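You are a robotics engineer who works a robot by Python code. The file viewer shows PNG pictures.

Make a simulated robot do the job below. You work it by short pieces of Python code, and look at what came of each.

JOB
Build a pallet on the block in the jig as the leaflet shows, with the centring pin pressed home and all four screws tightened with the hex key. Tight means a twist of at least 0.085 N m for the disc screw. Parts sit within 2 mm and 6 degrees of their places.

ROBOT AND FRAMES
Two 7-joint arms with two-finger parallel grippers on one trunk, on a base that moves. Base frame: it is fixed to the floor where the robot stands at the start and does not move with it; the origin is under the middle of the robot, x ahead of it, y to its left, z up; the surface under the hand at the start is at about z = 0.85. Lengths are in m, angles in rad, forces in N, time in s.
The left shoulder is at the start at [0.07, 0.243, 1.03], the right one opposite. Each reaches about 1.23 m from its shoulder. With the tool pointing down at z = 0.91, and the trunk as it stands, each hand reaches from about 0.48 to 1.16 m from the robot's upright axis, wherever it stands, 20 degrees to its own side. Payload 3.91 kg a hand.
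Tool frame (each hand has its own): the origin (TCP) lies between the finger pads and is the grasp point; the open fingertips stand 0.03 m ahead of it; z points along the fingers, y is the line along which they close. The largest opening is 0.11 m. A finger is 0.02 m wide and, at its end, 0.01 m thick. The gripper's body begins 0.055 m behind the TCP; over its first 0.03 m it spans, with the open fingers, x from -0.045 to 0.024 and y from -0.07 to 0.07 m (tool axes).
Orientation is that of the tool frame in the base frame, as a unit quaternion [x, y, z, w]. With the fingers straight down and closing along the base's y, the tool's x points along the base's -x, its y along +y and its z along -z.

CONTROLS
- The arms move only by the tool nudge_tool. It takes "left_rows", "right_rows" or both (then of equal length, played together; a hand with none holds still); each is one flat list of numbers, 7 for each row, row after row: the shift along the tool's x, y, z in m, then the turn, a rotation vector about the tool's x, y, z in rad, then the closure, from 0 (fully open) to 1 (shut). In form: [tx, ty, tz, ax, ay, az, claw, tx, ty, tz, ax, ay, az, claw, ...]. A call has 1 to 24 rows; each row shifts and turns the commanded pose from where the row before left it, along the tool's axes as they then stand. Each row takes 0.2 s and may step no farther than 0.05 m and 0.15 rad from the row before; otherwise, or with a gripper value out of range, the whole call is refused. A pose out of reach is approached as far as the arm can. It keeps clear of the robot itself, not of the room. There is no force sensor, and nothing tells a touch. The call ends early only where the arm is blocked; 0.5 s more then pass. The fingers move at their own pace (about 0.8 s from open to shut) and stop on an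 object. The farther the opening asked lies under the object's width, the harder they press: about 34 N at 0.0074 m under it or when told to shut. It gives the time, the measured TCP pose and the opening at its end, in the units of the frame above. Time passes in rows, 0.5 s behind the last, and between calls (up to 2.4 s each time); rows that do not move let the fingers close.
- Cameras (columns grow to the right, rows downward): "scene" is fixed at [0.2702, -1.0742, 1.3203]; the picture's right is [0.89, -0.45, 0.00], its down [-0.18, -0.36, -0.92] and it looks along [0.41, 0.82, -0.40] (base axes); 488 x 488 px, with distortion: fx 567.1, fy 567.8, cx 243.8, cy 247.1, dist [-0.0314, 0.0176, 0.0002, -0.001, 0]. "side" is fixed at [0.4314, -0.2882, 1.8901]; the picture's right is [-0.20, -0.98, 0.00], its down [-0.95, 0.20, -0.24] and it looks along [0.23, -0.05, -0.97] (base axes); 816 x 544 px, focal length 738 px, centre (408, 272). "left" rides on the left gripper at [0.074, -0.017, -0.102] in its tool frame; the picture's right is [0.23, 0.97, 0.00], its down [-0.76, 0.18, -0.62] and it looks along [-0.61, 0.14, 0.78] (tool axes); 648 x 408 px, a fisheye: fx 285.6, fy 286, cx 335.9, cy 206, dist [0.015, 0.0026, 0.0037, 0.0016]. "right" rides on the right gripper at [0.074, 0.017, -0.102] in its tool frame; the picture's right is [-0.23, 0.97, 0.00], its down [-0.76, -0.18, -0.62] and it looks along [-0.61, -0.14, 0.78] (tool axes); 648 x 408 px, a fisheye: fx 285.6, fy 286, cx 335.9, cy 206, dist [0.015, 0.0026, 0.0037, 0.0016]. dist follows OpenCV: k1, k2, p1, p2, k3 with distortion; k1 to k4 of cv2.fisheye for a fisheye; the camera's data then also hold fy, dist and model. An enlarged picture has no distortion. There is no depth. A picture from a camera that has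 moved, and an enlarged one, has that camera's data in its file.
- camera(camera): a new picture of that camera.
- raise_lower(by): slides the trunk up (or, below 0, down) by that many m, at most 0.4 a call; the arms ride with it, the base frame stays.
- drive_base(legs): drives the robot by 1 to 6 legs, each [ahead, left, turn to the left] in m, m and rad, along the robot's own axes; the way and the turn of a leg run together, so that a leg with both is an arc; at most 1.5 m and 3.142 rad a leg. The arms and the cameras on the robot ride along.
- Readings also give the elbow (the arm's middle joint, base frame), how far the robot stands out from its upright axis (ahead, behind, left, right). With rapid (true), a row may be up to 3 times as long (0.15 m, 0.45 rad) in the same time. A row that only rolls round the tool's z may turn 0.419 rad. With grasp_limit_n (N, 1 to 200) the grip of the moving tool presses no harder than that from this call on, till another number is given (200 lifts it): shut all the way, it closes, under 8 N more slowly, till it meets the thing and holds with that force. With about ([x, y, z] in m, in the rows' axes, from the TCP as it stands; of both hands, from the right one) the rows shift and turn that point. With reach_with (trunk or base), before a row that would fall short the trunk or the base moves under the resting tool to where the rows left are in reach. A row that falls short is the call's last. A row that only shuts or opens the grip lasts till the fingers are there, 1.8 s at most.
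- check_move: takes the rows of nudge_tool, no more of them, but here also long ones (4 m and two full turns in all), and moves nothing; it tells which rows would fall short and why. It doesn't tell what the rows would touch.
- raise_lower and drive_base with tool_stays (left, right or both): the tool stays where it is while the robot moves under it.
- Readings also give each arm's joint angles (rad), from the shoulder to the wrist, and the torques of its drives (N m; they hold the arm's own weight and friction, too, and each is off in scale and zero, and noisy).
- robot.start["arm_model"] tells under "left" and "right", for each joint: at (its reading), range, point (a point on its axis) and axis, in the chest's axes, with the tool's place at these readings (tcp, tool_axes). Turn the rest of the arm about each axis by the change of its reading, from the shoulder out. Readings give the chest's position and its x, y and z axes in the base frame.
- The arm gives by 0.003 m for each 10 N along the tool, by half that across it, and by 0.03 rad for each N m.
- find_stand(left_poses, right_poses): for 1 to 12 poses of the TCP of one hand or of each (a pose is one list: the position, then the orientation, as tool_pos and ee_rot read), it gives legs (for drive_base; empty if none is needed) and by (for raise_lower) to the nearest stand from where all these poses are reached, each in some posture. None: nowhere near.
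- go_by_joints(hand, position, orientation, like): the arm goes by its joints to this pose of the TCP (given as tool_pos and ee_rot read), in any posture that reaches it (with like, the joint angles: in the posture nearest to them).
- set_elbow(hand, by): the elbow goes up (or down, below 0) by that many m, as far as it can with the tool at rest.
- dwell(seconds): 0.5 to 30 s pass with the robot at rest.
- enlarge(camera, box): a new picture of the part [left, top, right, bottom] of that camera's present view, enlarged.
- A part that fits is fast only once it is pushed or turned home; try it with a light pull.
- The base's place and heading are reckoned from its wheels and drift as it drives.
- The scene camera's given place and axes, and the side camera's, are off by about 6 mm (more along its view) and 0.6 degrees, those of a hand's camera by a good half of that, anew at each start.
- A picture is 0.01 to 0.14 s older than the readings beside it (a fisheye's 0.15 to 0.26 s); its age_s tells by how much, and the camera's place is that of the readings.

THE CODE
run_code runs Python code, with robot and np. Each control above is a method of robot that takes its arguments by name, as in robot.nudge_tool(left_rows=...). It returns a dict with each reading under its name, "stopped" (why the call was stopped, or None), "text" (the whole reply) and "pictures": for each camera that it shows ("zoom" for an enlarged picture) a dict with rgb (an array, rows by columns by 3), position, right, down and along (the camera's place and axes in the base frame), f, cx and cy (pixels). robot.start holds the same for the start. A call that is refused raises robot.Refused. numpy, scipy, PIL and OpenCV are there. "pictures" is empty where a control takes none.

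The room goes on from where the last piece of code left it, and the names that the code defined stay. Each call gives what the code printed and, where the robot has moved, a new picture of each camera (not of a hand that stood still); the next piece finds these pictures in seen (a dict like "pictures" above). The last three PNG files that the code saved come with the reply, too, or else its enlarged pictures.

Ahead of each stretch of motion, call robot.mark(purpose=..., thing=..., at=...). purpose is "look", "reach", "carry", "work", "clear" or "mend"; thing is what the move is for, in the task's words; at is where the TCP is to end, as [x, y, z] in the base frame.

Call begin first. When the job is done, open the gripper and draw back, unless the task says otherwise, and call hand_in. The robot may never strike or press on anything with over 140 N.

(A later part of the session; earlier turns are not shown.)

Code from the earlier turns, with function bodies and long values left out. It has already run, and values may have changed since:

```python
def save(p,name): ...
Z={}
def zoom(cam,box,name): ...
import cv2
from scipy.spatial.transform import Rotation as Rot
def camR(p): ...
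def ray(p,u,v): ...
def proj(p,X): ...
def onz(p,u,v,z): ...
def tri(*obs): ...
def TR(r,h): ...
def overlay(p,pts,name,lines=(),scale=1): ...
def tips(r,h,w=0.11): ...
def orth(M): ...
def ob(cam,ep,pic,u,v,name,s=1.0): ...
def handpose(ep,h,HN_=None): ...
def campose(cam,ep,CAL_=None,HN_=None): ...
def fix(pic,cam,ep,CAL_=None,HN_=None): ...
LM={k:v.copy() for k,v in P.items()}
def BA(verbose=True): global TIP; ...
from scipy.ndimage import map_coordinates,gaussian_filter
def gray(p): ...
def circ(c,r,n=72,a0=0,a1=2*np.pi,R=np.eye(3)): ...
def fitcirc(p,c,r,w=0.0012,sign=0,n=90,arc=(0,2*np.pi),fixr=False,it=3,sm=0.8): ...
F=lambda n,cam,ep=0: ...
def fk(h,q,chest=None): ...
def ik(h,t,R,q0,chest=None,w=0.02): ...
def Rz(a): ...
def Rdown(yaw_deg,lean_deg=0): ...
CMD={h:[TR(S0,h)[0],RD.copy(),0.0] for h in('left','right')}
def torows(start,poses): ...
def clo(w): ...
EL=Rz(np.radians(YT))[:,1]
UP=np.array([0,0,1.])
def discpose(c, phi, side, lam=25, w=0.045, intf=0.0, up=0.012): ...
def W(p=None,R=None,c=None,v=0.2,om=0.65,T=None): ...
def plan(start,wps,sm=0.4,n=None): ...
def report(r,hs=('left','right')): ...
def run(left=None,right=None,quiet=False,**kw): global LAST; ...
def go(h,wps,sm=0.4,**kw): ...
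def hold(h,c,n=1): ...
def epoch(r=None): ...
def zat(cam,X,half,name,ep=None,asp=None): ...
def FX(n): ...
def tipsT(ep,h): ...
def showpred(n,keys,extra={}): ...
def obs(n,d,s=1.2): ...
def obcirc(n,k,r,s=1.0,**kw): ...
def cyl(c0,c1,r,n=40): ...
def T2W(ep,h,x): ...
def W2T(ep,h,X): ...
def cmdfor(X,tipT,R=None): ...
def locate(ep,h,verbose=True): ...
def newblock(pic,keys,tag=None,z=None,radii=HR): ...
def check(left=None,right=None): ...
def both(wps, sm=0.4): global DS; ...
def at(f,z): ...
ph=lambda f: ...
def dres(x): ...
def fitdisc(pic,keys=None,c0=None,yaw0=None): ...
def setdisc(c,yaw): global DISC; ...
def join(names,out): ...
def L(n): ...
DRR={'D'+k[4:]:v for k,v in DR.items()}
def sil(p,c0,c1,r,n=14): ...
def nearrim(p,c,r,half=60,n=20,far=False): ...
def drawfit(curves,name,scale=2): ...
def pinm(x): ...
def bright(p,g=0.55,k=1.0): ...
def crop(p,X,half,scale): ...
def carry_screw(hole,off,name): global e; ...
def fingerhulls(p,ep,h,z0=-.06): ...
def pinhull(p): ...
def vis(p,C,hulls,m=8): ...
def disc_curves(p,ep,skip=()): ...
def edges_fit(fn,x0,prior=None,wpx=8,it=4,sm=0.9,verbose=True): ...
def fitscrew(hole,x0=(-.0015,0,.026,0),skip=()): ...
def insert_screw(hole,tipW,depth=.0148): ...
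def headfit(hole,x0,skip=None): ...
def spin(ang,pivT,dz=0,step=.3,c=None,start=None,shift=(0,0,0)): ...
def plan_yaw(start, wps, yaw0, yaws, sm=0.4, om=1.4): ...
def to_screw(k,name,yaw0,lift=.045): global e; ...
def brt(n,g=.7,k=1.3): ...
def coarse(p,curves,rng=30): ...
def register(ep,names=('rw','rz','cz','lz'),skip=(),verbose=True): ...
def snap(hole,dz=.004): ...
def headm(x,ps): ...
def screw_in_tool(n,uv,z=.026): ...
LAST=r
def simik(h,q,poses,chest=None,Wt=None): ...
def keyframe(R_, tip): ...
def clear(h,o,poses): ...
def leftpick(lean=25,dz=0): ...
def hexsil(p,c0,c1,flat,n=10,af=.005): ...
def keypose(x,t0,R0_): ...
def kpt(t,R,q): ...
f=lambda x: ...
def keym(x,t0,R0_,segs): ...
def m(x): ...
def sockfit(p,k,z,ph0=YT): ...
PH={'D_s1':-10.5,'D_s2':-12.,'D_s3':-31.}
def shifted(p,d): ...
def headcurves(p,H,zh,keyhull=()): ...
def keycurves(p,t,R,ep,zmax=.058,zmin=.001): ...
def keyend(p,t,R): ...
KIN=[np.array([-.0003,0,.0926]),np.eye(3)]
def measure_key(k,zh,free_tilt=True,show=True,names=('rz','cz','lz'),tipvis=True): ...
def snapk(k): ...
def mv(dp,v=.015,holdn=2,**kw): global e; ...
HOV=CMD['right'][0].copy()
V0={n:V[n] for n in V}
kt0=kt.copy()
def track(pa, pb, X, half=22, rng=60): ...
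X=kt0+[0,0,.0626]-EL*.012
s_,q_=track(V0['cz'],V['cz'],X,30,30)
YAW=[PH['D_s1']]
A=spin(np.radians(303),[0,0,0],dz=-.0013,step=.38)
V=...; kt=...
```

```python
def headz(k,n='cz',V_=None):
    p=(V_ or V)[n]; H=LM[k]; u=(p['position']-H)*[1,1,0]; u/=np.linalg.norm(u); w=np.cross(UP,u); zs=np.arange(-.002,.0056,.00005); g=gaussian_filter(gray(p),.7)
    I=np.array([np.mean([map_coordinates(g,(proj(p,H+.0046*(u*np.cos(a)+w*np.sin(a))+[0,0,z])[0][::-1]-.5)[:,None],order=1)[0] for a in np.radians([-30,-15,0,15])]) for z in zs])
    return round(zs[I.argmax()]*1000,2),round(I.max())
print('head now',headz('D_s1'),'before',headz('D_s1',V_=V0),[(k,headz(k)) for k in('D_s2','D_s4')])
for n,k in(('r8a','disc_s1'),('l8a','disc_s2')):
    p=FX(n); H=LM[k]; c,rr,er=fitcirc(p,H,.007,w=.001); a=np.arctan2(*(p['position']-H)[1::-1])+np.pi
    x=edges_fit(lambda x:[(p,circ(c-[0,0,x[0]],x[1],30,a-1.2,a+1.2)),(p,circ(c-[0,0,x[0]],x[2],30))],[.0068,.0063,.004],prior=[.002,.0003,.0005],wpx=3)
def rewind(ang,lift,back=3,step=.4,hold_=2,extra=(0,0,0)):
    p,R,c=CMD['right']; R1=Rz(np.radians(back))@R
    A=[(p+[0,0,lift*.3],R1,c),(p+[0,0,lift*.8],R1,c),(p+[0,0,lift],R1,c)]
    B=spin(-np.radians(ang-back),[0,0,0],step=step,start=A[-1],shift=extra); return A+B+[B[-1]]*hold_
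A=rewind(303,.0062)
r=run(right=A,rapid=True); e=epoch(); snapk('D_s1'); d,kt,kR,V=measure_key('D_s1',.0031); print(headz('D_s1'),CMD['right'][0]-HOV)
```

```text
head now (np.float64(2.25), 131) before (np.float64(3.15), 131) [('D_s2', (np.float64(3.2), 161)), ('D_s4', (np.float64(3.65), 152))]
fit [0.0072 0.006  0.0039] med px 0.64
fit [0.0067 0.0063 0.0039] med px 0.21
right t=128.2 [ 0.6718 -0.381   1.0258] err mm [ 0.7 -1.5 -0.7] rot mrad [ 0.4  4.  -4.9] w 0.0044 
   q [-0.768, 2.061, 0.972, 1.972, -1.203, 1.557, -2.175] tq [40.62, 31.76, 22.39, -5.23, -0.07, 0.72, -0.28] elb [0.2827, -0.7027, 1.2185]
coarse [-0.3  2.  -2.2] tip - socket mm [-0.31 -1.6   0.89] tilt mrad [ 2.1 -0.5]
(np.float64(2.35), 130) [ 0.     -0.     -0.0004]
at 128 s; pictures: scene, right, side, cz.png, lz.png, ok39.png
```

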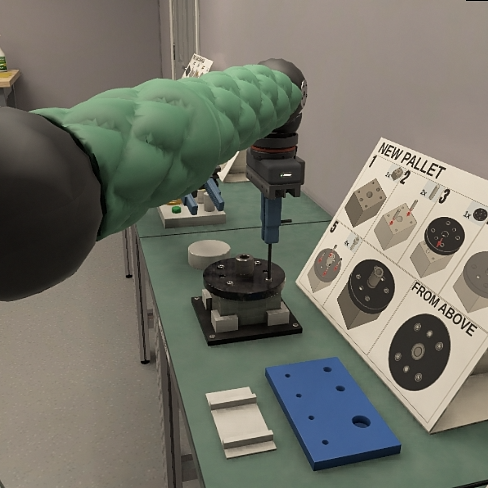

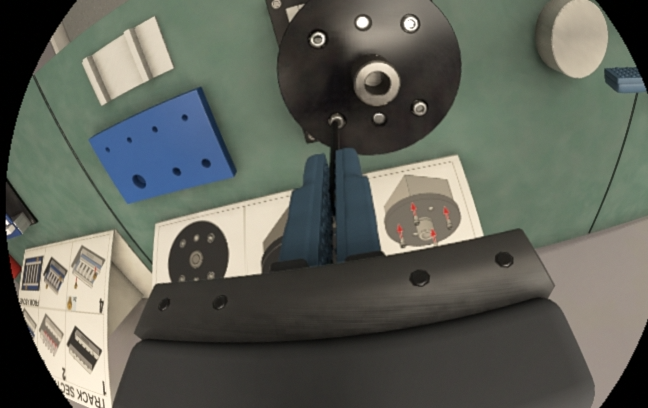

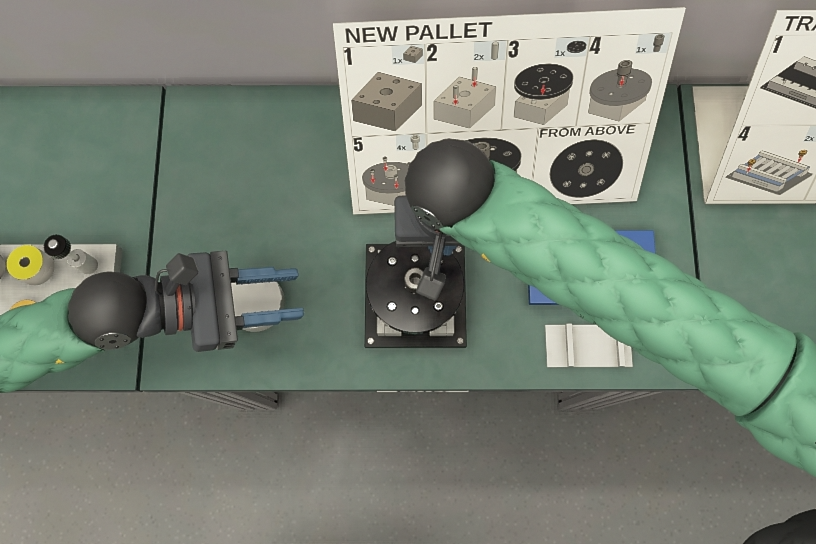

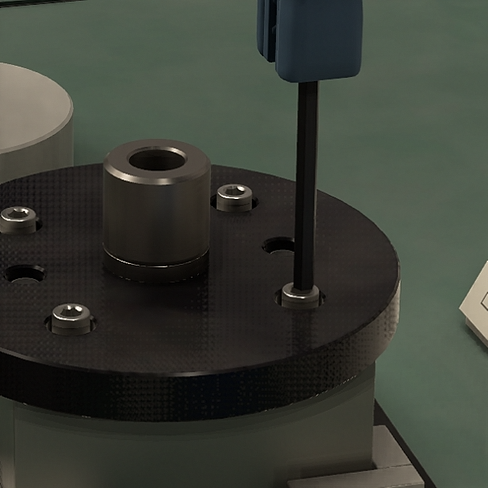

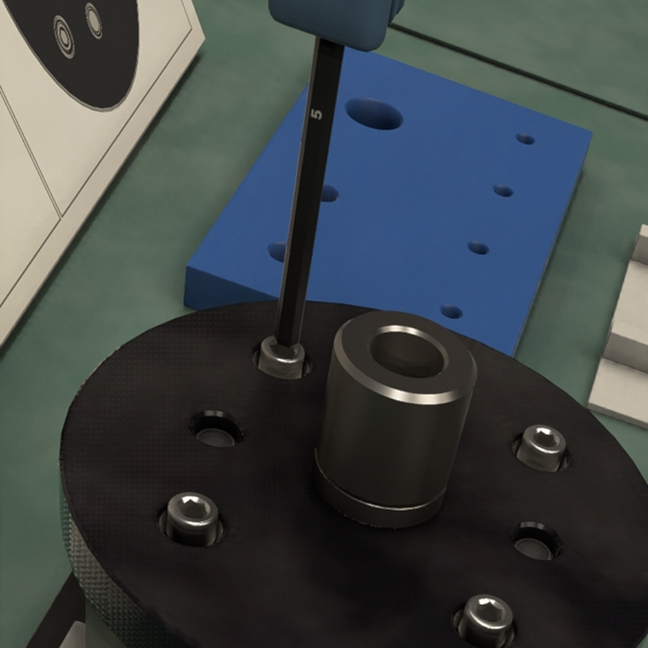

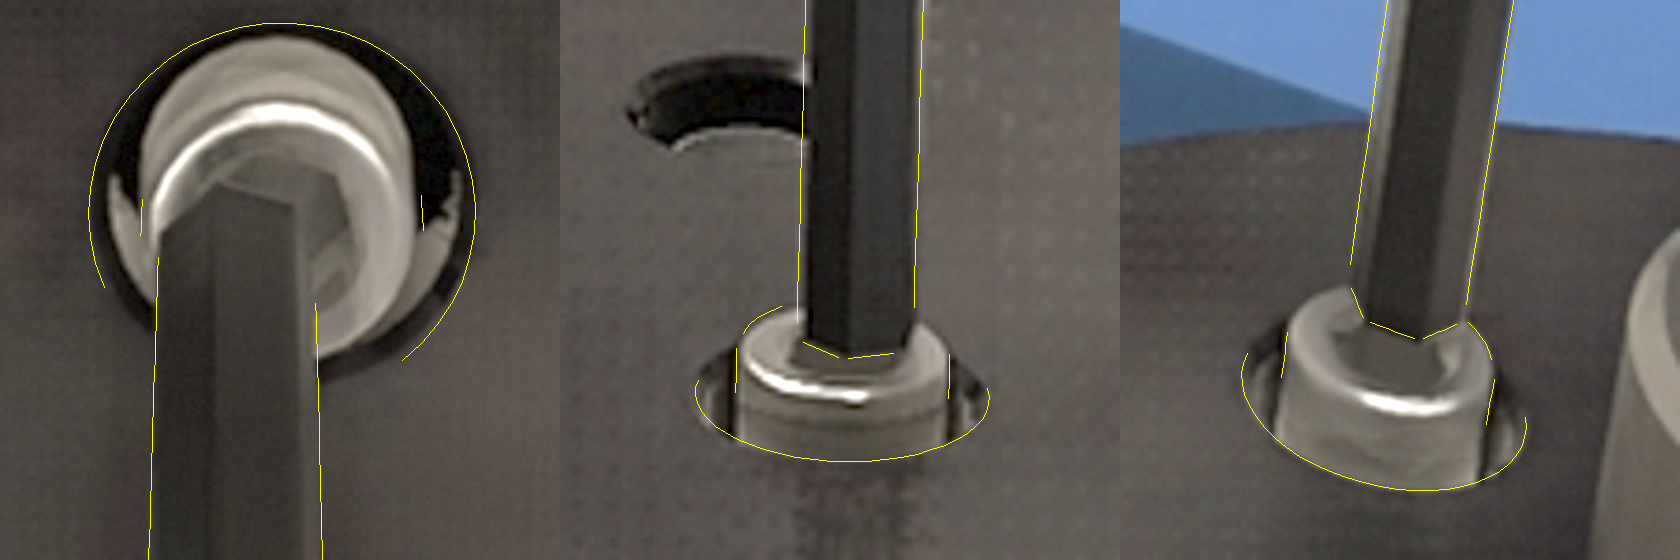

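```python
CHn=(np.array(LAST['chest position']),orth(np.array(LAST['chest axes']).T))
for q0,ang in(([-0.578,2.346,0.55,2.016,-1.051,1.164,-2.166],240),([-0.623,2.121,0.777,1.979,-1.148,1.457,-2.21],303),([-0.332,2.468,0.25,1.979,-0.824,1.094,2.834],-303),(LAST['right_joint angles'],276)):
    t,R,_,_=fk('right',q0,CHn); ps=[(t,R,1)]+spin(np.radians(ang),[0,0,0],start=(t,R,1),step=.05); o=simik('right',q0,ps,CHn); print(ang,o[-1][0].round(2),o[-1][1].round(3))
print(LAST['text'])
```

```text
240 [-0.41  3.14 -0.15  2.01  0.1   0.73  1.05] [ 0.32  -0.247  1.508]
303 [-0.29  2.87 -0.07  1.98 -0.29  0.86  2.37] [ 0.255 -0.385  1.516]
-303 [-0.77  2.06  0.96  1.98 -1.21  1.55 -2.17] [ 0.283 -0.702  1.217]
276 [-0.37  2.37  0.36  1.97 -0.91  1.2   2.43] [ 0.248 -0.609  1.383]
t: 128.2
left_tool_pos: [0.652, -0.1672, 1.002]
left_ee_rot: [-0.569, 0.59, -0.399, -0.411]
left_width: 0.0397
left_joint angles: [1.428, 0.546, -1.316, 2.007, -1.332, 0.585, -0.3]
left_joint torques: [44.71, 3.45, 22.31, -6.51, -0.03, -1.7, -0.94]
left_elbow: [0.546, 0.4936, 0.9662]
right_tool_pos: [0.6718, -0.381, 1.0258]
right_ee_rot: [0.094, 0.996, 0.0, -0.002]
right_width: 0.0044
right_joint angles: [-0.768, 2.061, 0.972, 1.972, -1.203, 1.557, -2.175]
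right_joint torques: [40.62, 31.76, 22.39, -5.23, -0.07, 0.72, -0.28]
right_elbow: [0.2827, -0.7027, 1.2185]
right joints allow a turn about the tool's z of: [5.411, -0.873]
trunk travel left (down, up): [-0.472, 0.468]
robot x, y, heading: [-0.0001, 0.0006, -0.0]
stands out: [0.727, 0.27, 0.575, 0.803]
chest position: [0.0091, -0.0025, 1.0256]
chest axes: [[1.0, 0.0, -0.0089], [0.0, 1.0, 0.0023], [0.0089, -0.0023, 1.0]]
at 128 s; pictures: none, as the robot has not moved
```

```python
r=robot.dwell(seconds=0.6); LAST=r; report(r,['right']); e=epoch(); snapk('D_s1'); d,kt,kR,V=measure_key('D_s1',.0031,show=False)
```

```text
right t=128.8 [ 0.6718 -0.3812  1.0257] err mm [ 0.7 -1.7 -0.8] rot mrad [ 0.4  4.  -4.9] w 0.0044 
   q [-0.768, 2.061, 0.972, 1.972, -1.203, 1.557, -2.173] tq [42.0, 32.28, 23.29, -6.07, 0.16, 0.63, -0.33] elb [0.2801, -0.7048, 1.2164]
coarse [ 0.4  1.8 -1.2] tip - socket mm [ 0.4  -1.32  1.03] tilt mrad [ 2.1 -2.5]
at 129 s; pictures: scene, side, rz.png, cz.png, lz.png
```

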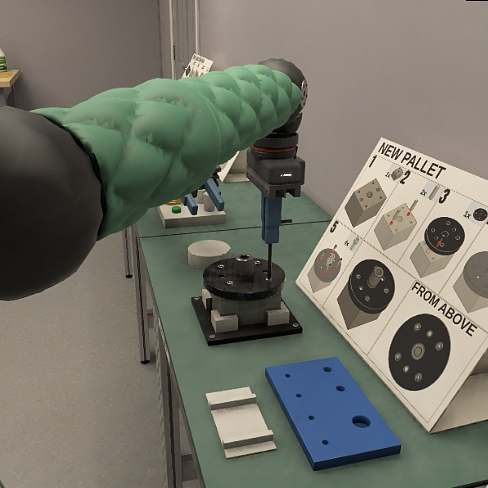

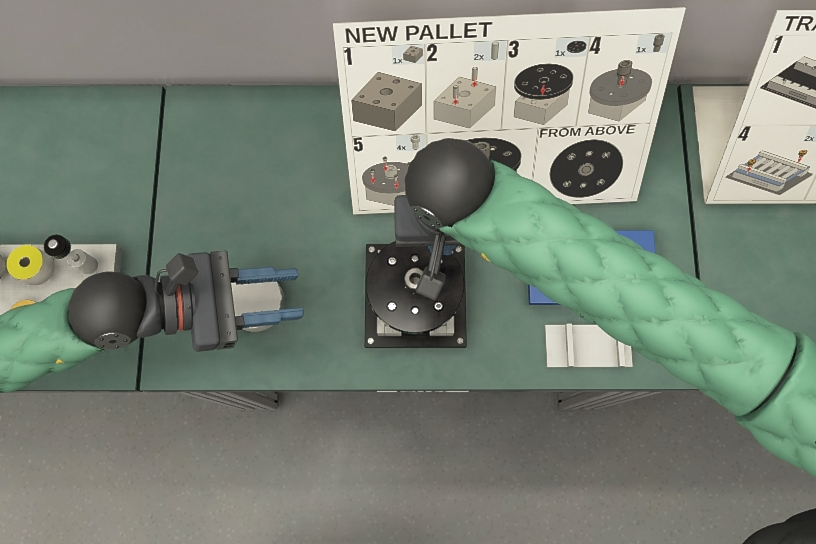

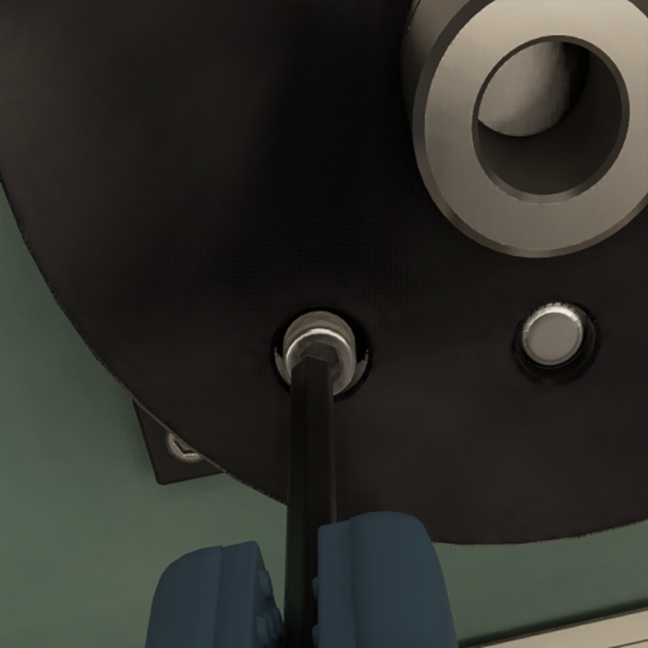

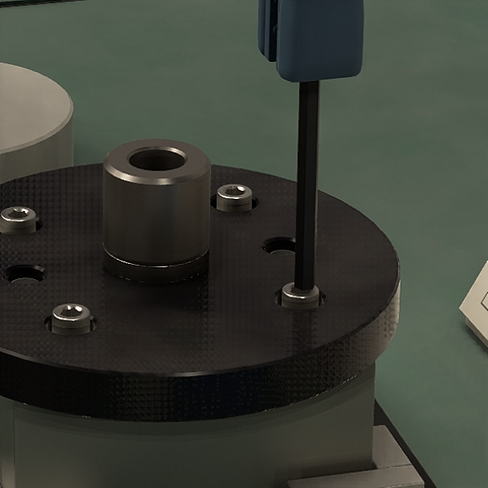

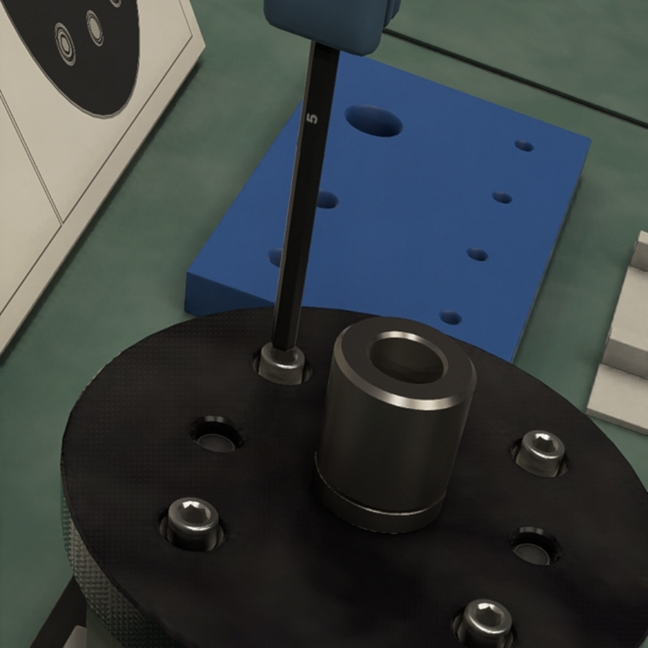

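```python
def centre(k,zh,d,tol=.0004,tries=3,gap=.0012,show=False):
    global V,kt,kR
    for i in range(tries):
        if np.hypot(d[0],d[1])<tol: return d,True
        mv([-d[0],-d[1],gap-d[2]],quiet=True); snapk(k); d,kt,kR,V=measure_key(k,zh,show=show)
    return d,np.hypot(d[0],d[1])<tol*1.3
def roll(deg,step=.4,holdn=0,quiet=True):
    global e
    A=spin(np.radians(deg),[0,0,0],step=step); r=run(right=A+[A[-1]]*holdn,quiet=quiet); YAW[0]-=deg; e=epoch(); return r
d,ok=centre('D_s1',.0031,d)
if ok:
    HOV=CMD['right'][0].copy(); r=mv([-d[0],-d[1],-d[2]-.0042],v=.012,holdn=0)
    snapk('D_s1'); X=kt+[0,0,.0626]-EL*.012; s_,q_=track(V['cz'],FX('cz'),X,30,30); print('went down mm',s_[1]/3.657,'asked',(d[2]+.0042)*1000)
    if s_[1]/3.657>d[2]*1000+2.8:
        r=roll(279,quiet=False); snapk('D_s1'); d,kt,kR,V=measure_key('D_s1',.0023,tipvis=False); print(headz('D_s1'))
```

```text
coarse [1.  0.4 0.4] tip - socket mm [-0.95 -0.14  1.26] tilt mrad [ 2.6 -4.4]
coarse [0.3 0.4 0.1] tip - socket mm [0.18 0.2  1.35] tilt mrad [ 2.1 -2.1]
right t=131.9 [ 0.6695 -0.3792  1.0223] err mm [-2.  -0.9  1.2] rot mrad [-1.3  8.1  5. ] w 0.0044 
   q [-0.773, 2.066, 0.967, 1.974, -1.204, 1.552, -2.178] tq [41.4, 30.71, 22.77, -6.15, -0.38, 0.08, -0.35] elb [0.2846, -0.7061, 1.2162]
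went down mm 5.1414733429179345 asked 5.55167880424858
right t=135.1 [ 0.6713 -0.3806  1.0204] err mm [-0.2 -2.3 -0.7] rot mrad [ 9.3  4.1 -0.7] w 0.0044 
   q [-0.377, 2.372, 0.353, 1.974, -0.911, 1.18, 2.482] tq [40.84, 33.97, 18.86, -9.99, -0.69, 0.81, -0.39] elb [0.2501, -0.6096, 1.3818]
coarse [ 0.8  0.9 -0.8] tip - socket mm [ 0.14 -0.11 -3.59] tilt mrad [ 9.1 -3. ]
(np.float64(1.5), 134)
at 135 s; pictures: scene, right, side, cz.png, lz.png, ok44.png
```

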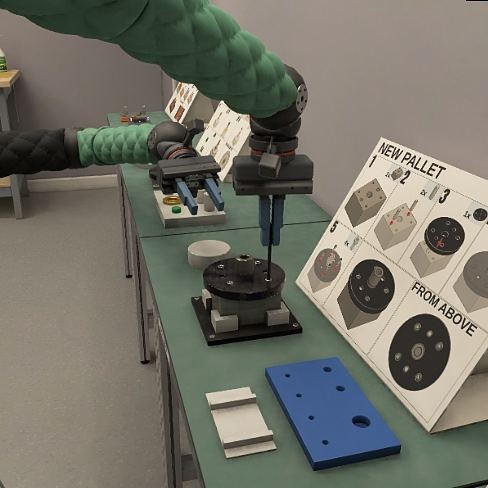

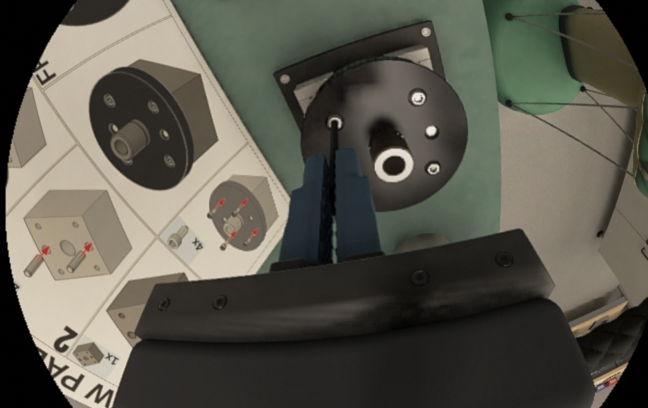

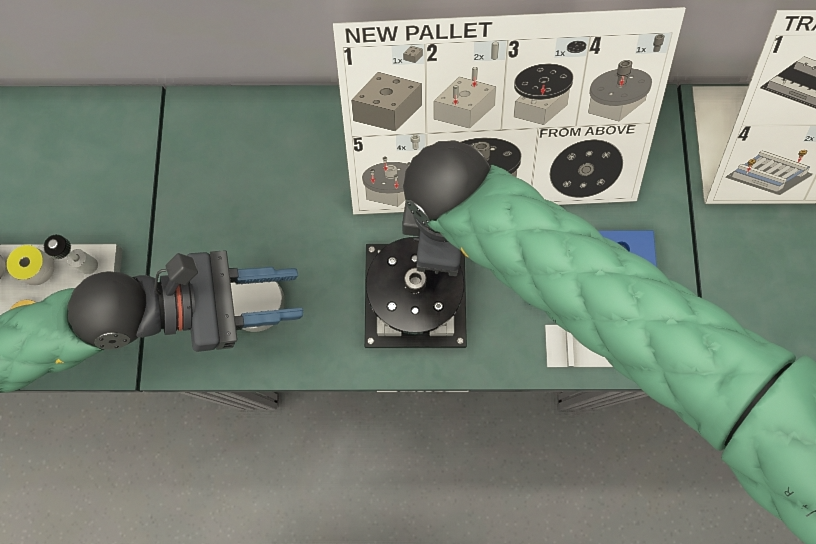

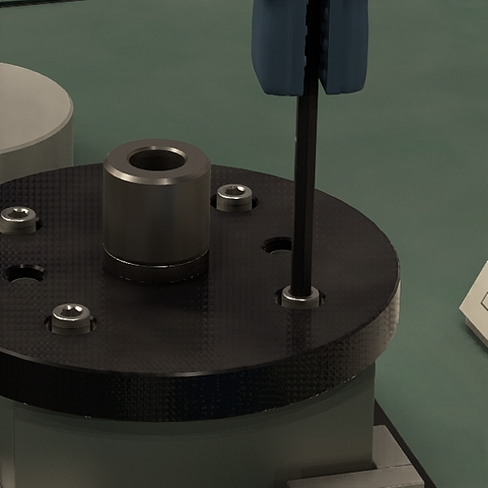

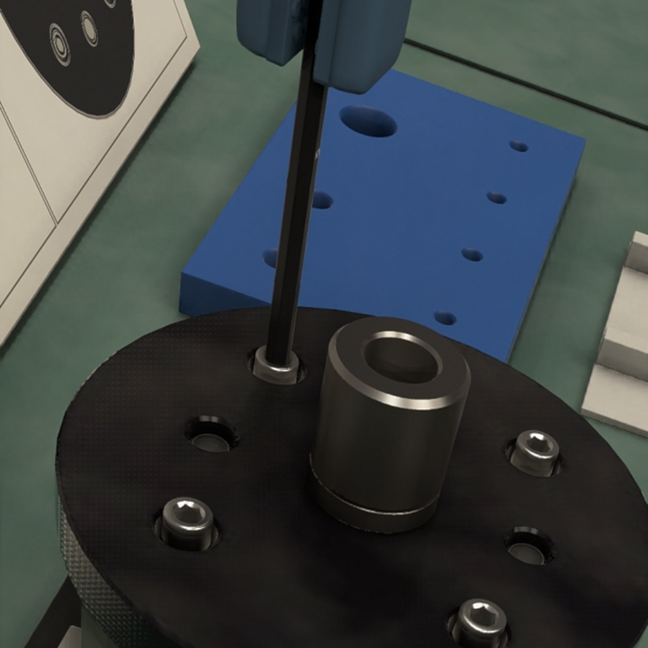

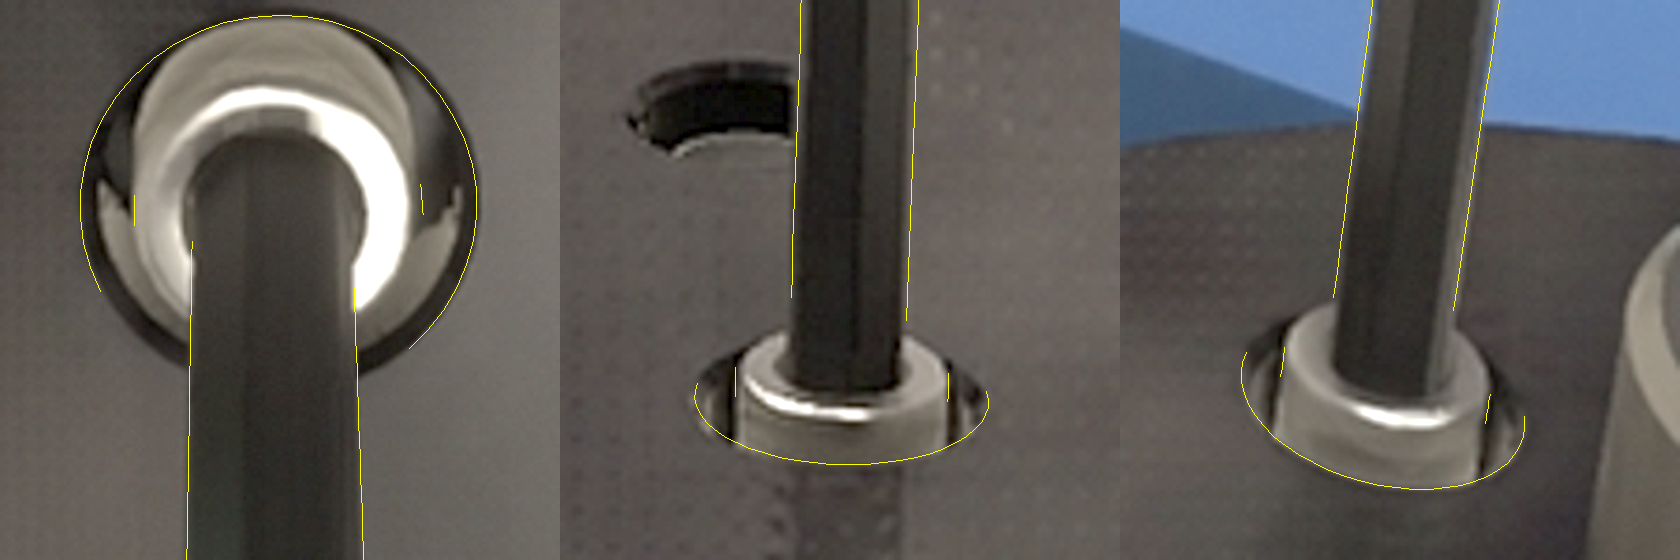

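```python
def nullvec(q):
    t,Q,pts,ax=fk('right',q,CHn); J=np.r_[np.cross(ax,t-pts).T,ax.T]; n=np.linalg.svd(J)[2][-1]; return n*np.sign(n[1])
def sweep(q,show=True):
    q=np.array(q,float); t,R,_,_=fk('right',q,CHn); out=[]
    for i in range(70):
        n=nullvec(q); out.append((fk('right',q,CHn)[2][3][2],n[6],q.copy(),fk('right',q,CHn)[2][3])); q=simik('right',q-n*.03,[(t,R)],CHn)[0][0] if False else q-n*.03
        for _ in range(3):
            t2,Q,pts,ax=fk('right',q,CHn); J=np.r_[np.cross(ax,t2-pts).T,ax.T]; q=q+np.linalg.pinv(J)@np.r_[t-t2,Rot.from_matrix(R@Q.T).as_rotvec()]
    j=np.argmin([abs(o[1]) for o in out]); return out[j],out
qn=np.array([-0.773,2.066,0.967,1.974,-1.204,1.552,-2.178]); t1,R1,_,_=fk('right',qn,CHn); print(fk('right',qn,CHn)[2][3])
EQ={}
for k in('D_s1','D_s2','D_s3','D_s4'):
    q=simik('right',qn,[(t1+(LM[k]-LM['D_s1'])*f,R1) for f in np.linspace(0,1,10)],CHn)[-1][0]; b,out=sweep(q); EQ[k]=b; print(k,'from',fk('right',q,CHn)[2][3][2].round(3),'to',b[3].round(3),round(b[1],4),b[2].round(2))
print([(round(o[0],3),round(o[1],3)) for o in sweep(qn)[1][::4]])
```

```text
[ 0.2846 -0.7011  1.2162]
D_s1 from 1.216 to [ 0.317 -0.717  1.105] 0.0628 [-1.27  2.    1.58  1.97 -1.34  1.79 -2.11]
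D_s2 from 1.242 to [ 0.361 -0.689  1.119] 0.0782 [-1.27  2.1   1.57  1.97 -1.33  1.76 -2.01]
D_s3 from 1.237 to [ 0.336 -0.704  1.12 ] 0.0862 [-1.24  2.05  1.57  2.11 -1.28  1.75 -1.92]
D_s4 from 1.204 to [ 0.286 -0.732  1.103] 0.0666 [-1.23  1.94  1.58  2.11 -1.3   1.79 -2.02]
[(np.float64(1.216), np.float64(-0.122)), (np.float64(1.199), np.float64(-0.108)), (np.float64(1.182), np.float64(-0.096)), (np.float64(1.166), np.float64(-0.087)), (np.float64(1.15), np.float64(-0.079)), (np.float64(1.135), np.float64(-0.073)), (np.float64(1.12), np.float64(-0.067)), (np.float64(1.105), np.float64(0.063)), (np.float64(1.105), np.float64(0.063)), (np.float64(1.105), np.float64(0.063)), (np.float64(1.105), np.float64(0.063)), (np.float64(1.105), np.float64(0.063)), (np.float64(1.105), np.float64(0.063)), (np.float64(1.105), np.float64(0.063)), (np.float64(1.105), np.float64(0.063)), (np.float64(1.105), np.float64(0.063)), (np.float64(1.105), np.float64(0.063)), (np.float64(1.105), np.float64(0.063))]
at 135 s; pictures: none, as the robot has not moved
```

```python
def sweep(q,sgn=-1,N=110):
    q=np.array(q,float); t,R,_,_=fk('right',q,CHn); out=[]; prev=nullvec(q)*sgn
    for i in range(N):
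        n=nullvec(q); n=n*np.sign(n@prev); prev=n; out.append((fk('right',q,CHn)[2][3],n[6],q.copy())); q=q+n*.03
        for _ in range(3):
            t2,Q,pts,ax=fk('right',q,CHn); J=np.r_[np.cross(ax,t2-pts).T,ax.T]; q=q+np.linalg.pinv(J)@np.r_[t-t2,Rot.from_matrix(R@Q.T).as_rotvec()]
    return out
for el,n7,q in sweep(qn)[::7]:
    t,R,_,_=fk('right',q,CHn); q_=q.copy(); q_[6]=-2.6; t,R,_,_=fk('right',q_,CHn); o=simik('right',q_,[(t,R,1)]+spin(np.radians(300),[0,0,0],start=(t,R,1),step=.1),CHn)
    print(el.round(3),round(n7,3),q.round(2),'swing',(o[-1][1]-el).round(3))
```

```text
[ 0.285 -0.701  1.216] 0.122 [-0.77  2.07  0.97  1.97 -1.2   1.55 -2.18] swing [-0.036  0.121  0.194]
[ 0.293 -0.709  1.186] 0.099 [-0.89  2.03  1.12  1.97 -1.24  1.62 -2.15] swing [-0.029  0.046  0.12 ]
[ 0.301 -0.714  1.158] 0.083 [-1.01  2.01  1.27  1.97 -1.28  1.67 -2.14] swing [-0.022  0.018  0.078]
[ 0.309 -0.716  1.131] 0.071 [-1.14  2.    1.43  1.97 -1.31  1.73 -2.12] swing [-0.017  0.007  0.057]
[ 0.317 -0.717  1.105] 0.063 [-1.27  2.    1.58  1.97 -1.34  1.79 -2.11] swing [-0.015  0.002  0.045]
[ 0.325 -0.716  1.08 ] 0.056 [-1.39  2.    1.73  1.97 -1.37  1.84 -2.09] swing [-0.014 -0.001  0.039]
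[ 0.334 -0.713  1.053] 0.051 [-1.52  2.02  1.89  1.97 -1.4   1.9  -2.08] swing [-0.013 -0.004  0.036]
[ 0.345 -0.708  1.025] 0.046 [-1.64  2.04  2.04  1.97 -1.44  1.96 -2.07] swing [-0.013 -0.006  0.034]
[ 0.356 -0.7    0.996] 0.038 [-1.76  2.07  2.19  1.97 -1.47  2.03 -2.06] swing [-0.013 -0.009  0.032]
[ 0.369 -0.689  0.963] 0.026 [-1.87  2.12  2.34  1.97 -1.51  2.11 -2.06] swing [-0.012 -0.01   0.026]
[ 0.384 -0.672  0.928] 0.004 [-1.97  2.18  2.49  1.97 -1.56  2.19 -2.05] swing [-0.004 -0.005  0.008]
[ 0.401 -0.648  0.892] -0.033 [-2.05  2.25  2.62  1.97 -1.62  2.29 -2.06] swing [ 0.031  0.054 -0.06 ]
[ 0.42  -0.618  0.855] -0.094 [-2.12  2.34  2.74  1.97 -1.69  2.4  -2.07] swing [ 0.092  0.247 -0.115]
[ 0.439 -0.582  0.822] -0.186 [-2.16  2.44  2.85  1.97 -1.78  2.51 -2.1 ] swing [ 0.091  0.292 -0.079]
[ 0.457 -0.542  0.794] -0.305 [-2.19  2.54  2.95  1.97 -1.89  2.61 -2.15] swing [ 0.083  0.315 -0.039]
[ 0.472 -0.503  0.774] -0.428 [-2.21  2.63  3.02  1.97 -2.01  2.7  -2.23] swing [ 0.074  0.326 -0.001]
at 135 s; pictures: none, as the robot has not moved
```

```python
def lift_rewind(deg,lift,back=7,step=.4,holdn=1,extra=(0,0,0),quiet=True):
    global e
    p,R,c=CMD['right']; R1=Rz(np.radians(back))@R
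    A=[(p+[0,0,lift*.15],R1,c),(p+[0,0,lift*.7],R1,c),(p+[0,0,lift]+np.array(extra),R1,c)]
    B=spin(-np.radians(deg-back),[0,0,0],step=step,start=A[-1]); r=run(right=A+B+[B[-1]]*holdn,quiet=quiet); YAW[0]+=deg; e=epoch(); return r
print(YAW)
r=lift_rewind(307,.007,holdn=0,quiet=False)
r=robot.set_elbow(hand='right',by=-.095); LAST=r; report(r,['right'])
r=robot.dwell(seconds=.6); LAST=r; e=epoch(); snapk('D_s1'); d,kt,kR,V=measure_key('D_s1',.00235); print(headz('D_s1'))
```

```text
[-289.5]
right t=139.2 [ 0.6705 -0.3804  1.029 ] err mm [-1.  -2.1  0.9] rot mrad [ 2.6 -3.7  1.8] w 0.0044 
   q [-0.808, 2.049, 1.03, 1.974, -1.22, 1.58, -2.66] tq [41.51, 30.39, 22.32, -5.76, 0.06, 0.58, -0.39] elb [0.2844, -0.7095, 1.2055]
right t=140.8 [ 0.6701 -0.3799  1.0291] err mm [-1.4 -1.6  1. ] rot mrad [ 2.3 -1.7 -0.1] w 0.0044 
   q [-1.119, 2.0, 1.419, 1.972, -1.306, 1.73, -2.609] tq [44.34, 20.25, 22.85, -4.06, -0.06, 0.58, -0.43] elb [0.3033, -0.719, 1.1331]
coarse [ 0.5  0.3 -0. ] tip - socket mm [ 0.62 -0.15  4.7 ] tilt mrad [ 6.3 -4.6]
(np.float64(1.85), 147)
at 141 s; pictures: scene, right, side, cz.png, lz.png, ok46.png
```

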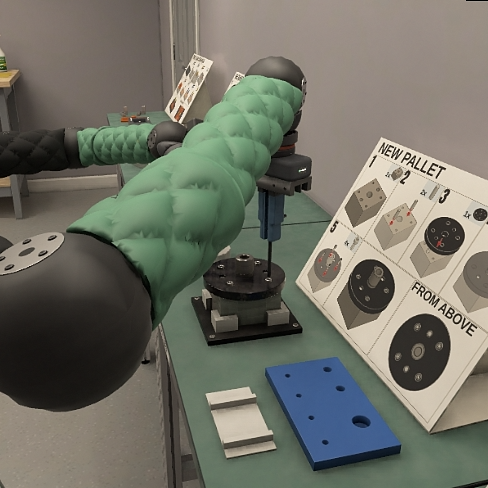

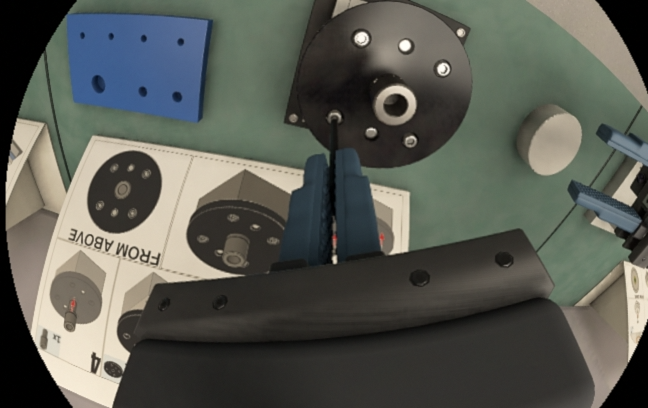

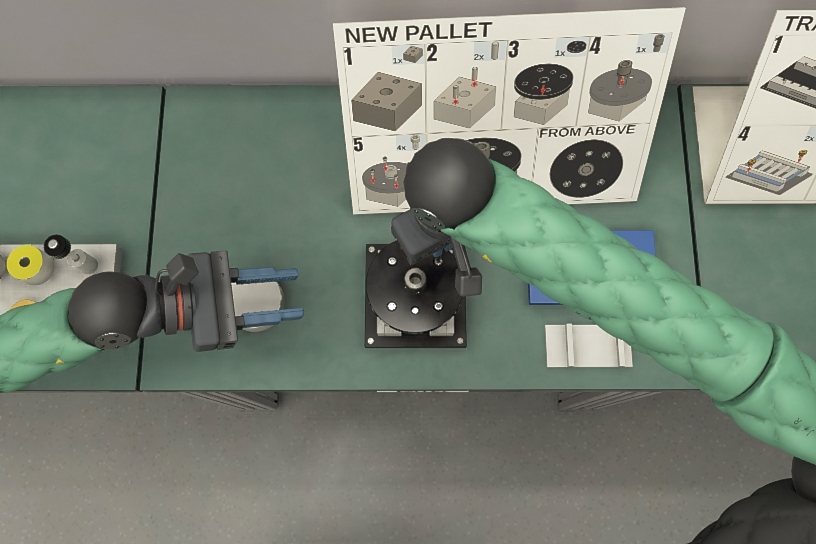

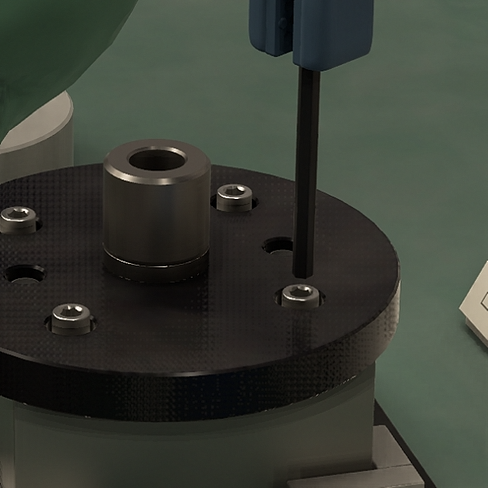

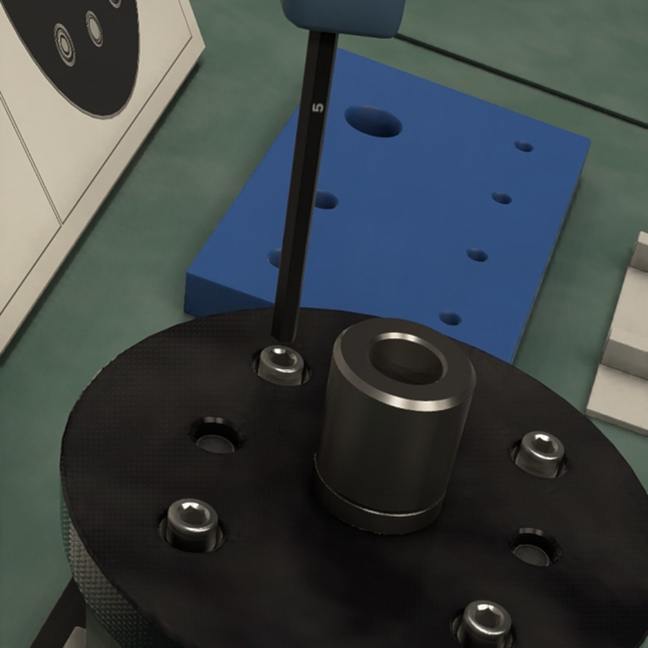

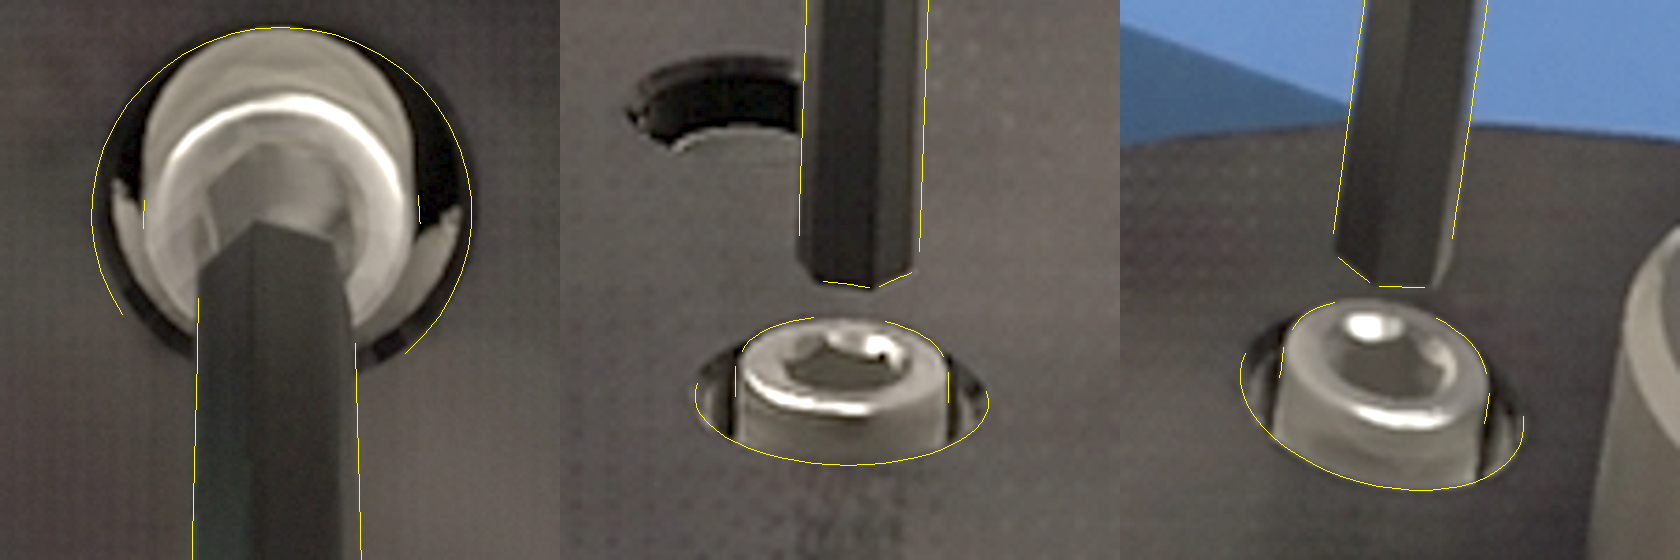

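```python
def headcurves(p,H,zh,keyhull=()):
    c=H+[0,0,zh]; a=np.arctan2(*(p['position']-H)[1::-1])
    M=vis(p,circ(H,.0069,48),keyhull) if p['cam']=='right' else [nearrim(p,H,.0069,100,30)[1]]
    S=[]
    if p['cam']=='right':
        for sg in(1,-1): S+=vis(p,circ(c-[0,0,.0008],.005,12,a+sg*np.radians(75),a+sg*np.radians(135)),keyhull)
    else:
        lo=max(zh,0)+.0008
        if lo>.0015: S+=[c_ for _,c_ in sil(p,c-[0,0,.0008],c-[0,0,lo],.005,8)]
        for sg in(1,-1): S+=vis(p,circ(c-[0,0,.0005],.00495,10,a+sg*np.radians(85),a+sg*np.radians(135)),keyhull)
    return M,S
def measure_key(k,zh,free_tilt=True,show=True,names=('rz','cz','lz'),tipvis=True):
    H=LM[k]; ht,hR=handpose(e,'right'); t0,R0_=ht+hR@KIN[0],hR@KIN[1]; V={}; HC={}; lat=[]
    for n in names:
        p=FX(n); kh=[cv2.convexHull(proj(p,np.r_[circ(t0,.0032,12),circ(t0+[0,0,.03],.0032,12)]).astype(np.float32))]
        M,S=headcurves(p,H,zh,kh); extra=[c for kk in('D_d1','D_d2','D_s1','D_s2','D_s3','D_s4') if kk!=k for c in vis(p,nearrim(p,LM[kk],DRR[kk],110,24)[1],kh+[pinhull(p)])]
        sh=coarse(p,M+S+M+S+extra,4 if n=='cz' else 20)
        d=edges_fit(lambda x:[(shifted(p,x*1000),c) for c in M+S],sh/1000,prior=[.002,.002],wpx=3,it=3,verbose=False)*1000
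        u=np.cross(UP,H-p['position']); u/=np.linalg.norm(u); up=(proj(p,H+u*.001)-proj(p,H))[0]; l=0
        if S: l=edges_fit(lambda x:[(shifted(p,d+up*x[0]*1000),c) for c in S],[0.],prior=[.0004],wpx=2.5,it=2,verbose=False)[0]*1000
        lat.append(round(l,2)); V[n]=shifted(p,d+up*l); HC[n]=M+S
    A_=[];b_=[]
    for n in names:
        p=V[n]; C=keycurves(p,t0,R0_,e,.03,.001 if tipvis else .006); g=gaussian_filter(np.sqrt(np.asarray(p['rgb'],float)+4),(.9,.9,0)); u=np.cross(UP,t0-p['position']); u/=np.linalg.norm(u)
        if not C: continue
        ss=np.arange(-.004,.004,.0001); X=np.concatenate(C); sc=[]
        for s_ in ss:
            a=proj(p,X+u*(s_+.00015))-.5; b=proj(p,X+u*(s_-.00015))-.5
            sc.append(np.minimum(np.linalg.norm([map_coordinates(g[...,c],[a[:,1],a[:,0]],order=1)-map_coordinates(g[...,c],[b[:,1],b[:,0]],order=1) for c in range(3)],axis=0),1.0).mean())
        A_.append(u[:2]); b_.append(ss[np.argmax(sc)])
    sol=np.linalg.lstsq(np.array(A_),np.array(b_),rcond=None)[0]; x0=np.r_[sol,0,0,0]; inc=np.abs(np.array(A_)@sol-b_).max()
    def pose(x): return t0+x[:3],Rot.from_rotvec([x[3],x[4],0]).as_matrix()@R0_
    tI,RI=pose(x0); sel={n:[(c-tI)@RI for c in keycurves(V[n],tI,RI,e,zmin=.001 if tipvis else .006)+(keyend(V[n],tI,RI) if tipvis and n!='rz' else [])] for n in names}
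    def m(x):
        t,R=pose(x); return [(V[n],t+c@R.T) for n in names for c in sel[n]]
    x=edges_fit(m,x0,prior=[.001,.001,.0015]+[.01 if free_tilt else .002]*2,wpx=5,it=4,verbose=False); t,R=pose(x)
    d=t-(H+[0,0,zh]); print('  tip - socket mm',(d*1000).round(2),'tilt',(R[:2,2]*-1000).round(1),'views differ',round(inc*1000,2),'head lat',[float(a) for a in lat],'headz',float(headz(k,V_={'cz':FX('cz')})[0]))
    if show:
        cs=[]
        for n,hh in(('rz',75),('cz',50),('lz',60)):
            if n in names:
                q=bright(crop(V[n],H+[0,0,.005],hh,480/(2*hh)),.65,1.4); cs+=[(q,c) for c in HC[n]]+[(q,c) for p,c in m(x) if p is V[n]]
        drawfit(cs,'ok%d'%e,1)
    return d,t,R,V
_zoom=zoom
def zoom(cam,box,name):
    r=robot.enlarge(camera=cam,box=box); p=r['pictures']['zoom']; Z[name]=p
    if name not in('rz','cz','lz','rw'): save(p,name+'.png')
    return p
ZH={'D_s1':.0024,'D_s2':.0035,'D_s3':.0041,'D_s4':.0042}
def enter(k,d,depth=.0042):
    pa=FX('cz'); X=kt+[0,0,.0626]-EL*.008
    mv([-d[0],-d[1],-d[2]-depth],v=.015,holdn=0,quiet=True); zat('scene',LM[k]*.6+LM['D_c']*.4+[0,0,.012],41,'cz')
    s_,q_=track(pa,FX('cz'),X,26,40); per=(proj(pa,X-[0,0,.001])-proj(pa,X))[0][1]; got=s_[1]/per-d[2]*1000
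    print('  entered mm',round(got,2),'match',round(float(q_),2),'tq',LAST['right_joint torques'][4:]); return got>2.6
def cycle(k,d,deg=307,show=False):
    global V,kt,kR
    d,ok=centre(k,ZH[k],d,tol=.0007)
    if not ok or not enter(k,d): print('NOT IN'); return d,False
    r=roll(deg); ZH[k]-=.001*(deg-7)/360; print('  rolled: tq',r['right_joint torques'][4:],'rot err',(Rot.from_matrix(TR(r,'right')[1]@CMD['right'][1].T).as_rotvec()*1000).round(1),'elbow',r['right_elbow'],'w',r['right_width'])
    lift_rewind(307,.0055,holdn=2); snapk(k); d,kt,kR,V=measure_key(k,ZH[k],show=show); return d,True
snapk('D_s1'); d,kt,kR,V=measure_key('D_s1',ZH['D_s1'],show=False)
d,ok=cycle('D_s1',d,show=True)
```

```text
tip - socket mm [0.63 0.06 4.42] tilt [ 6.2 -5.7] views differ 0.03 head lat [-0.21, -0.01, 0.03] headz 1.5
  entered mm 4.34 match 0.99 tq [0.61, 0.98, -0.32]
  rolled: tq [-0.42, 0.68, -0.31] rot err [ 0.5  2.8 -2.3] elbow [0.2665, -0.6695, 1.3025] w 0.0044
  tip - socket mm [-0.6  -0.56  2.16] tilt [5.4 0.2] views differ 0.09 head lat [-0.13, -0.04, 0.04] headz 0.6
at 150 s; pictures: scene, right, side, ok49.png
```

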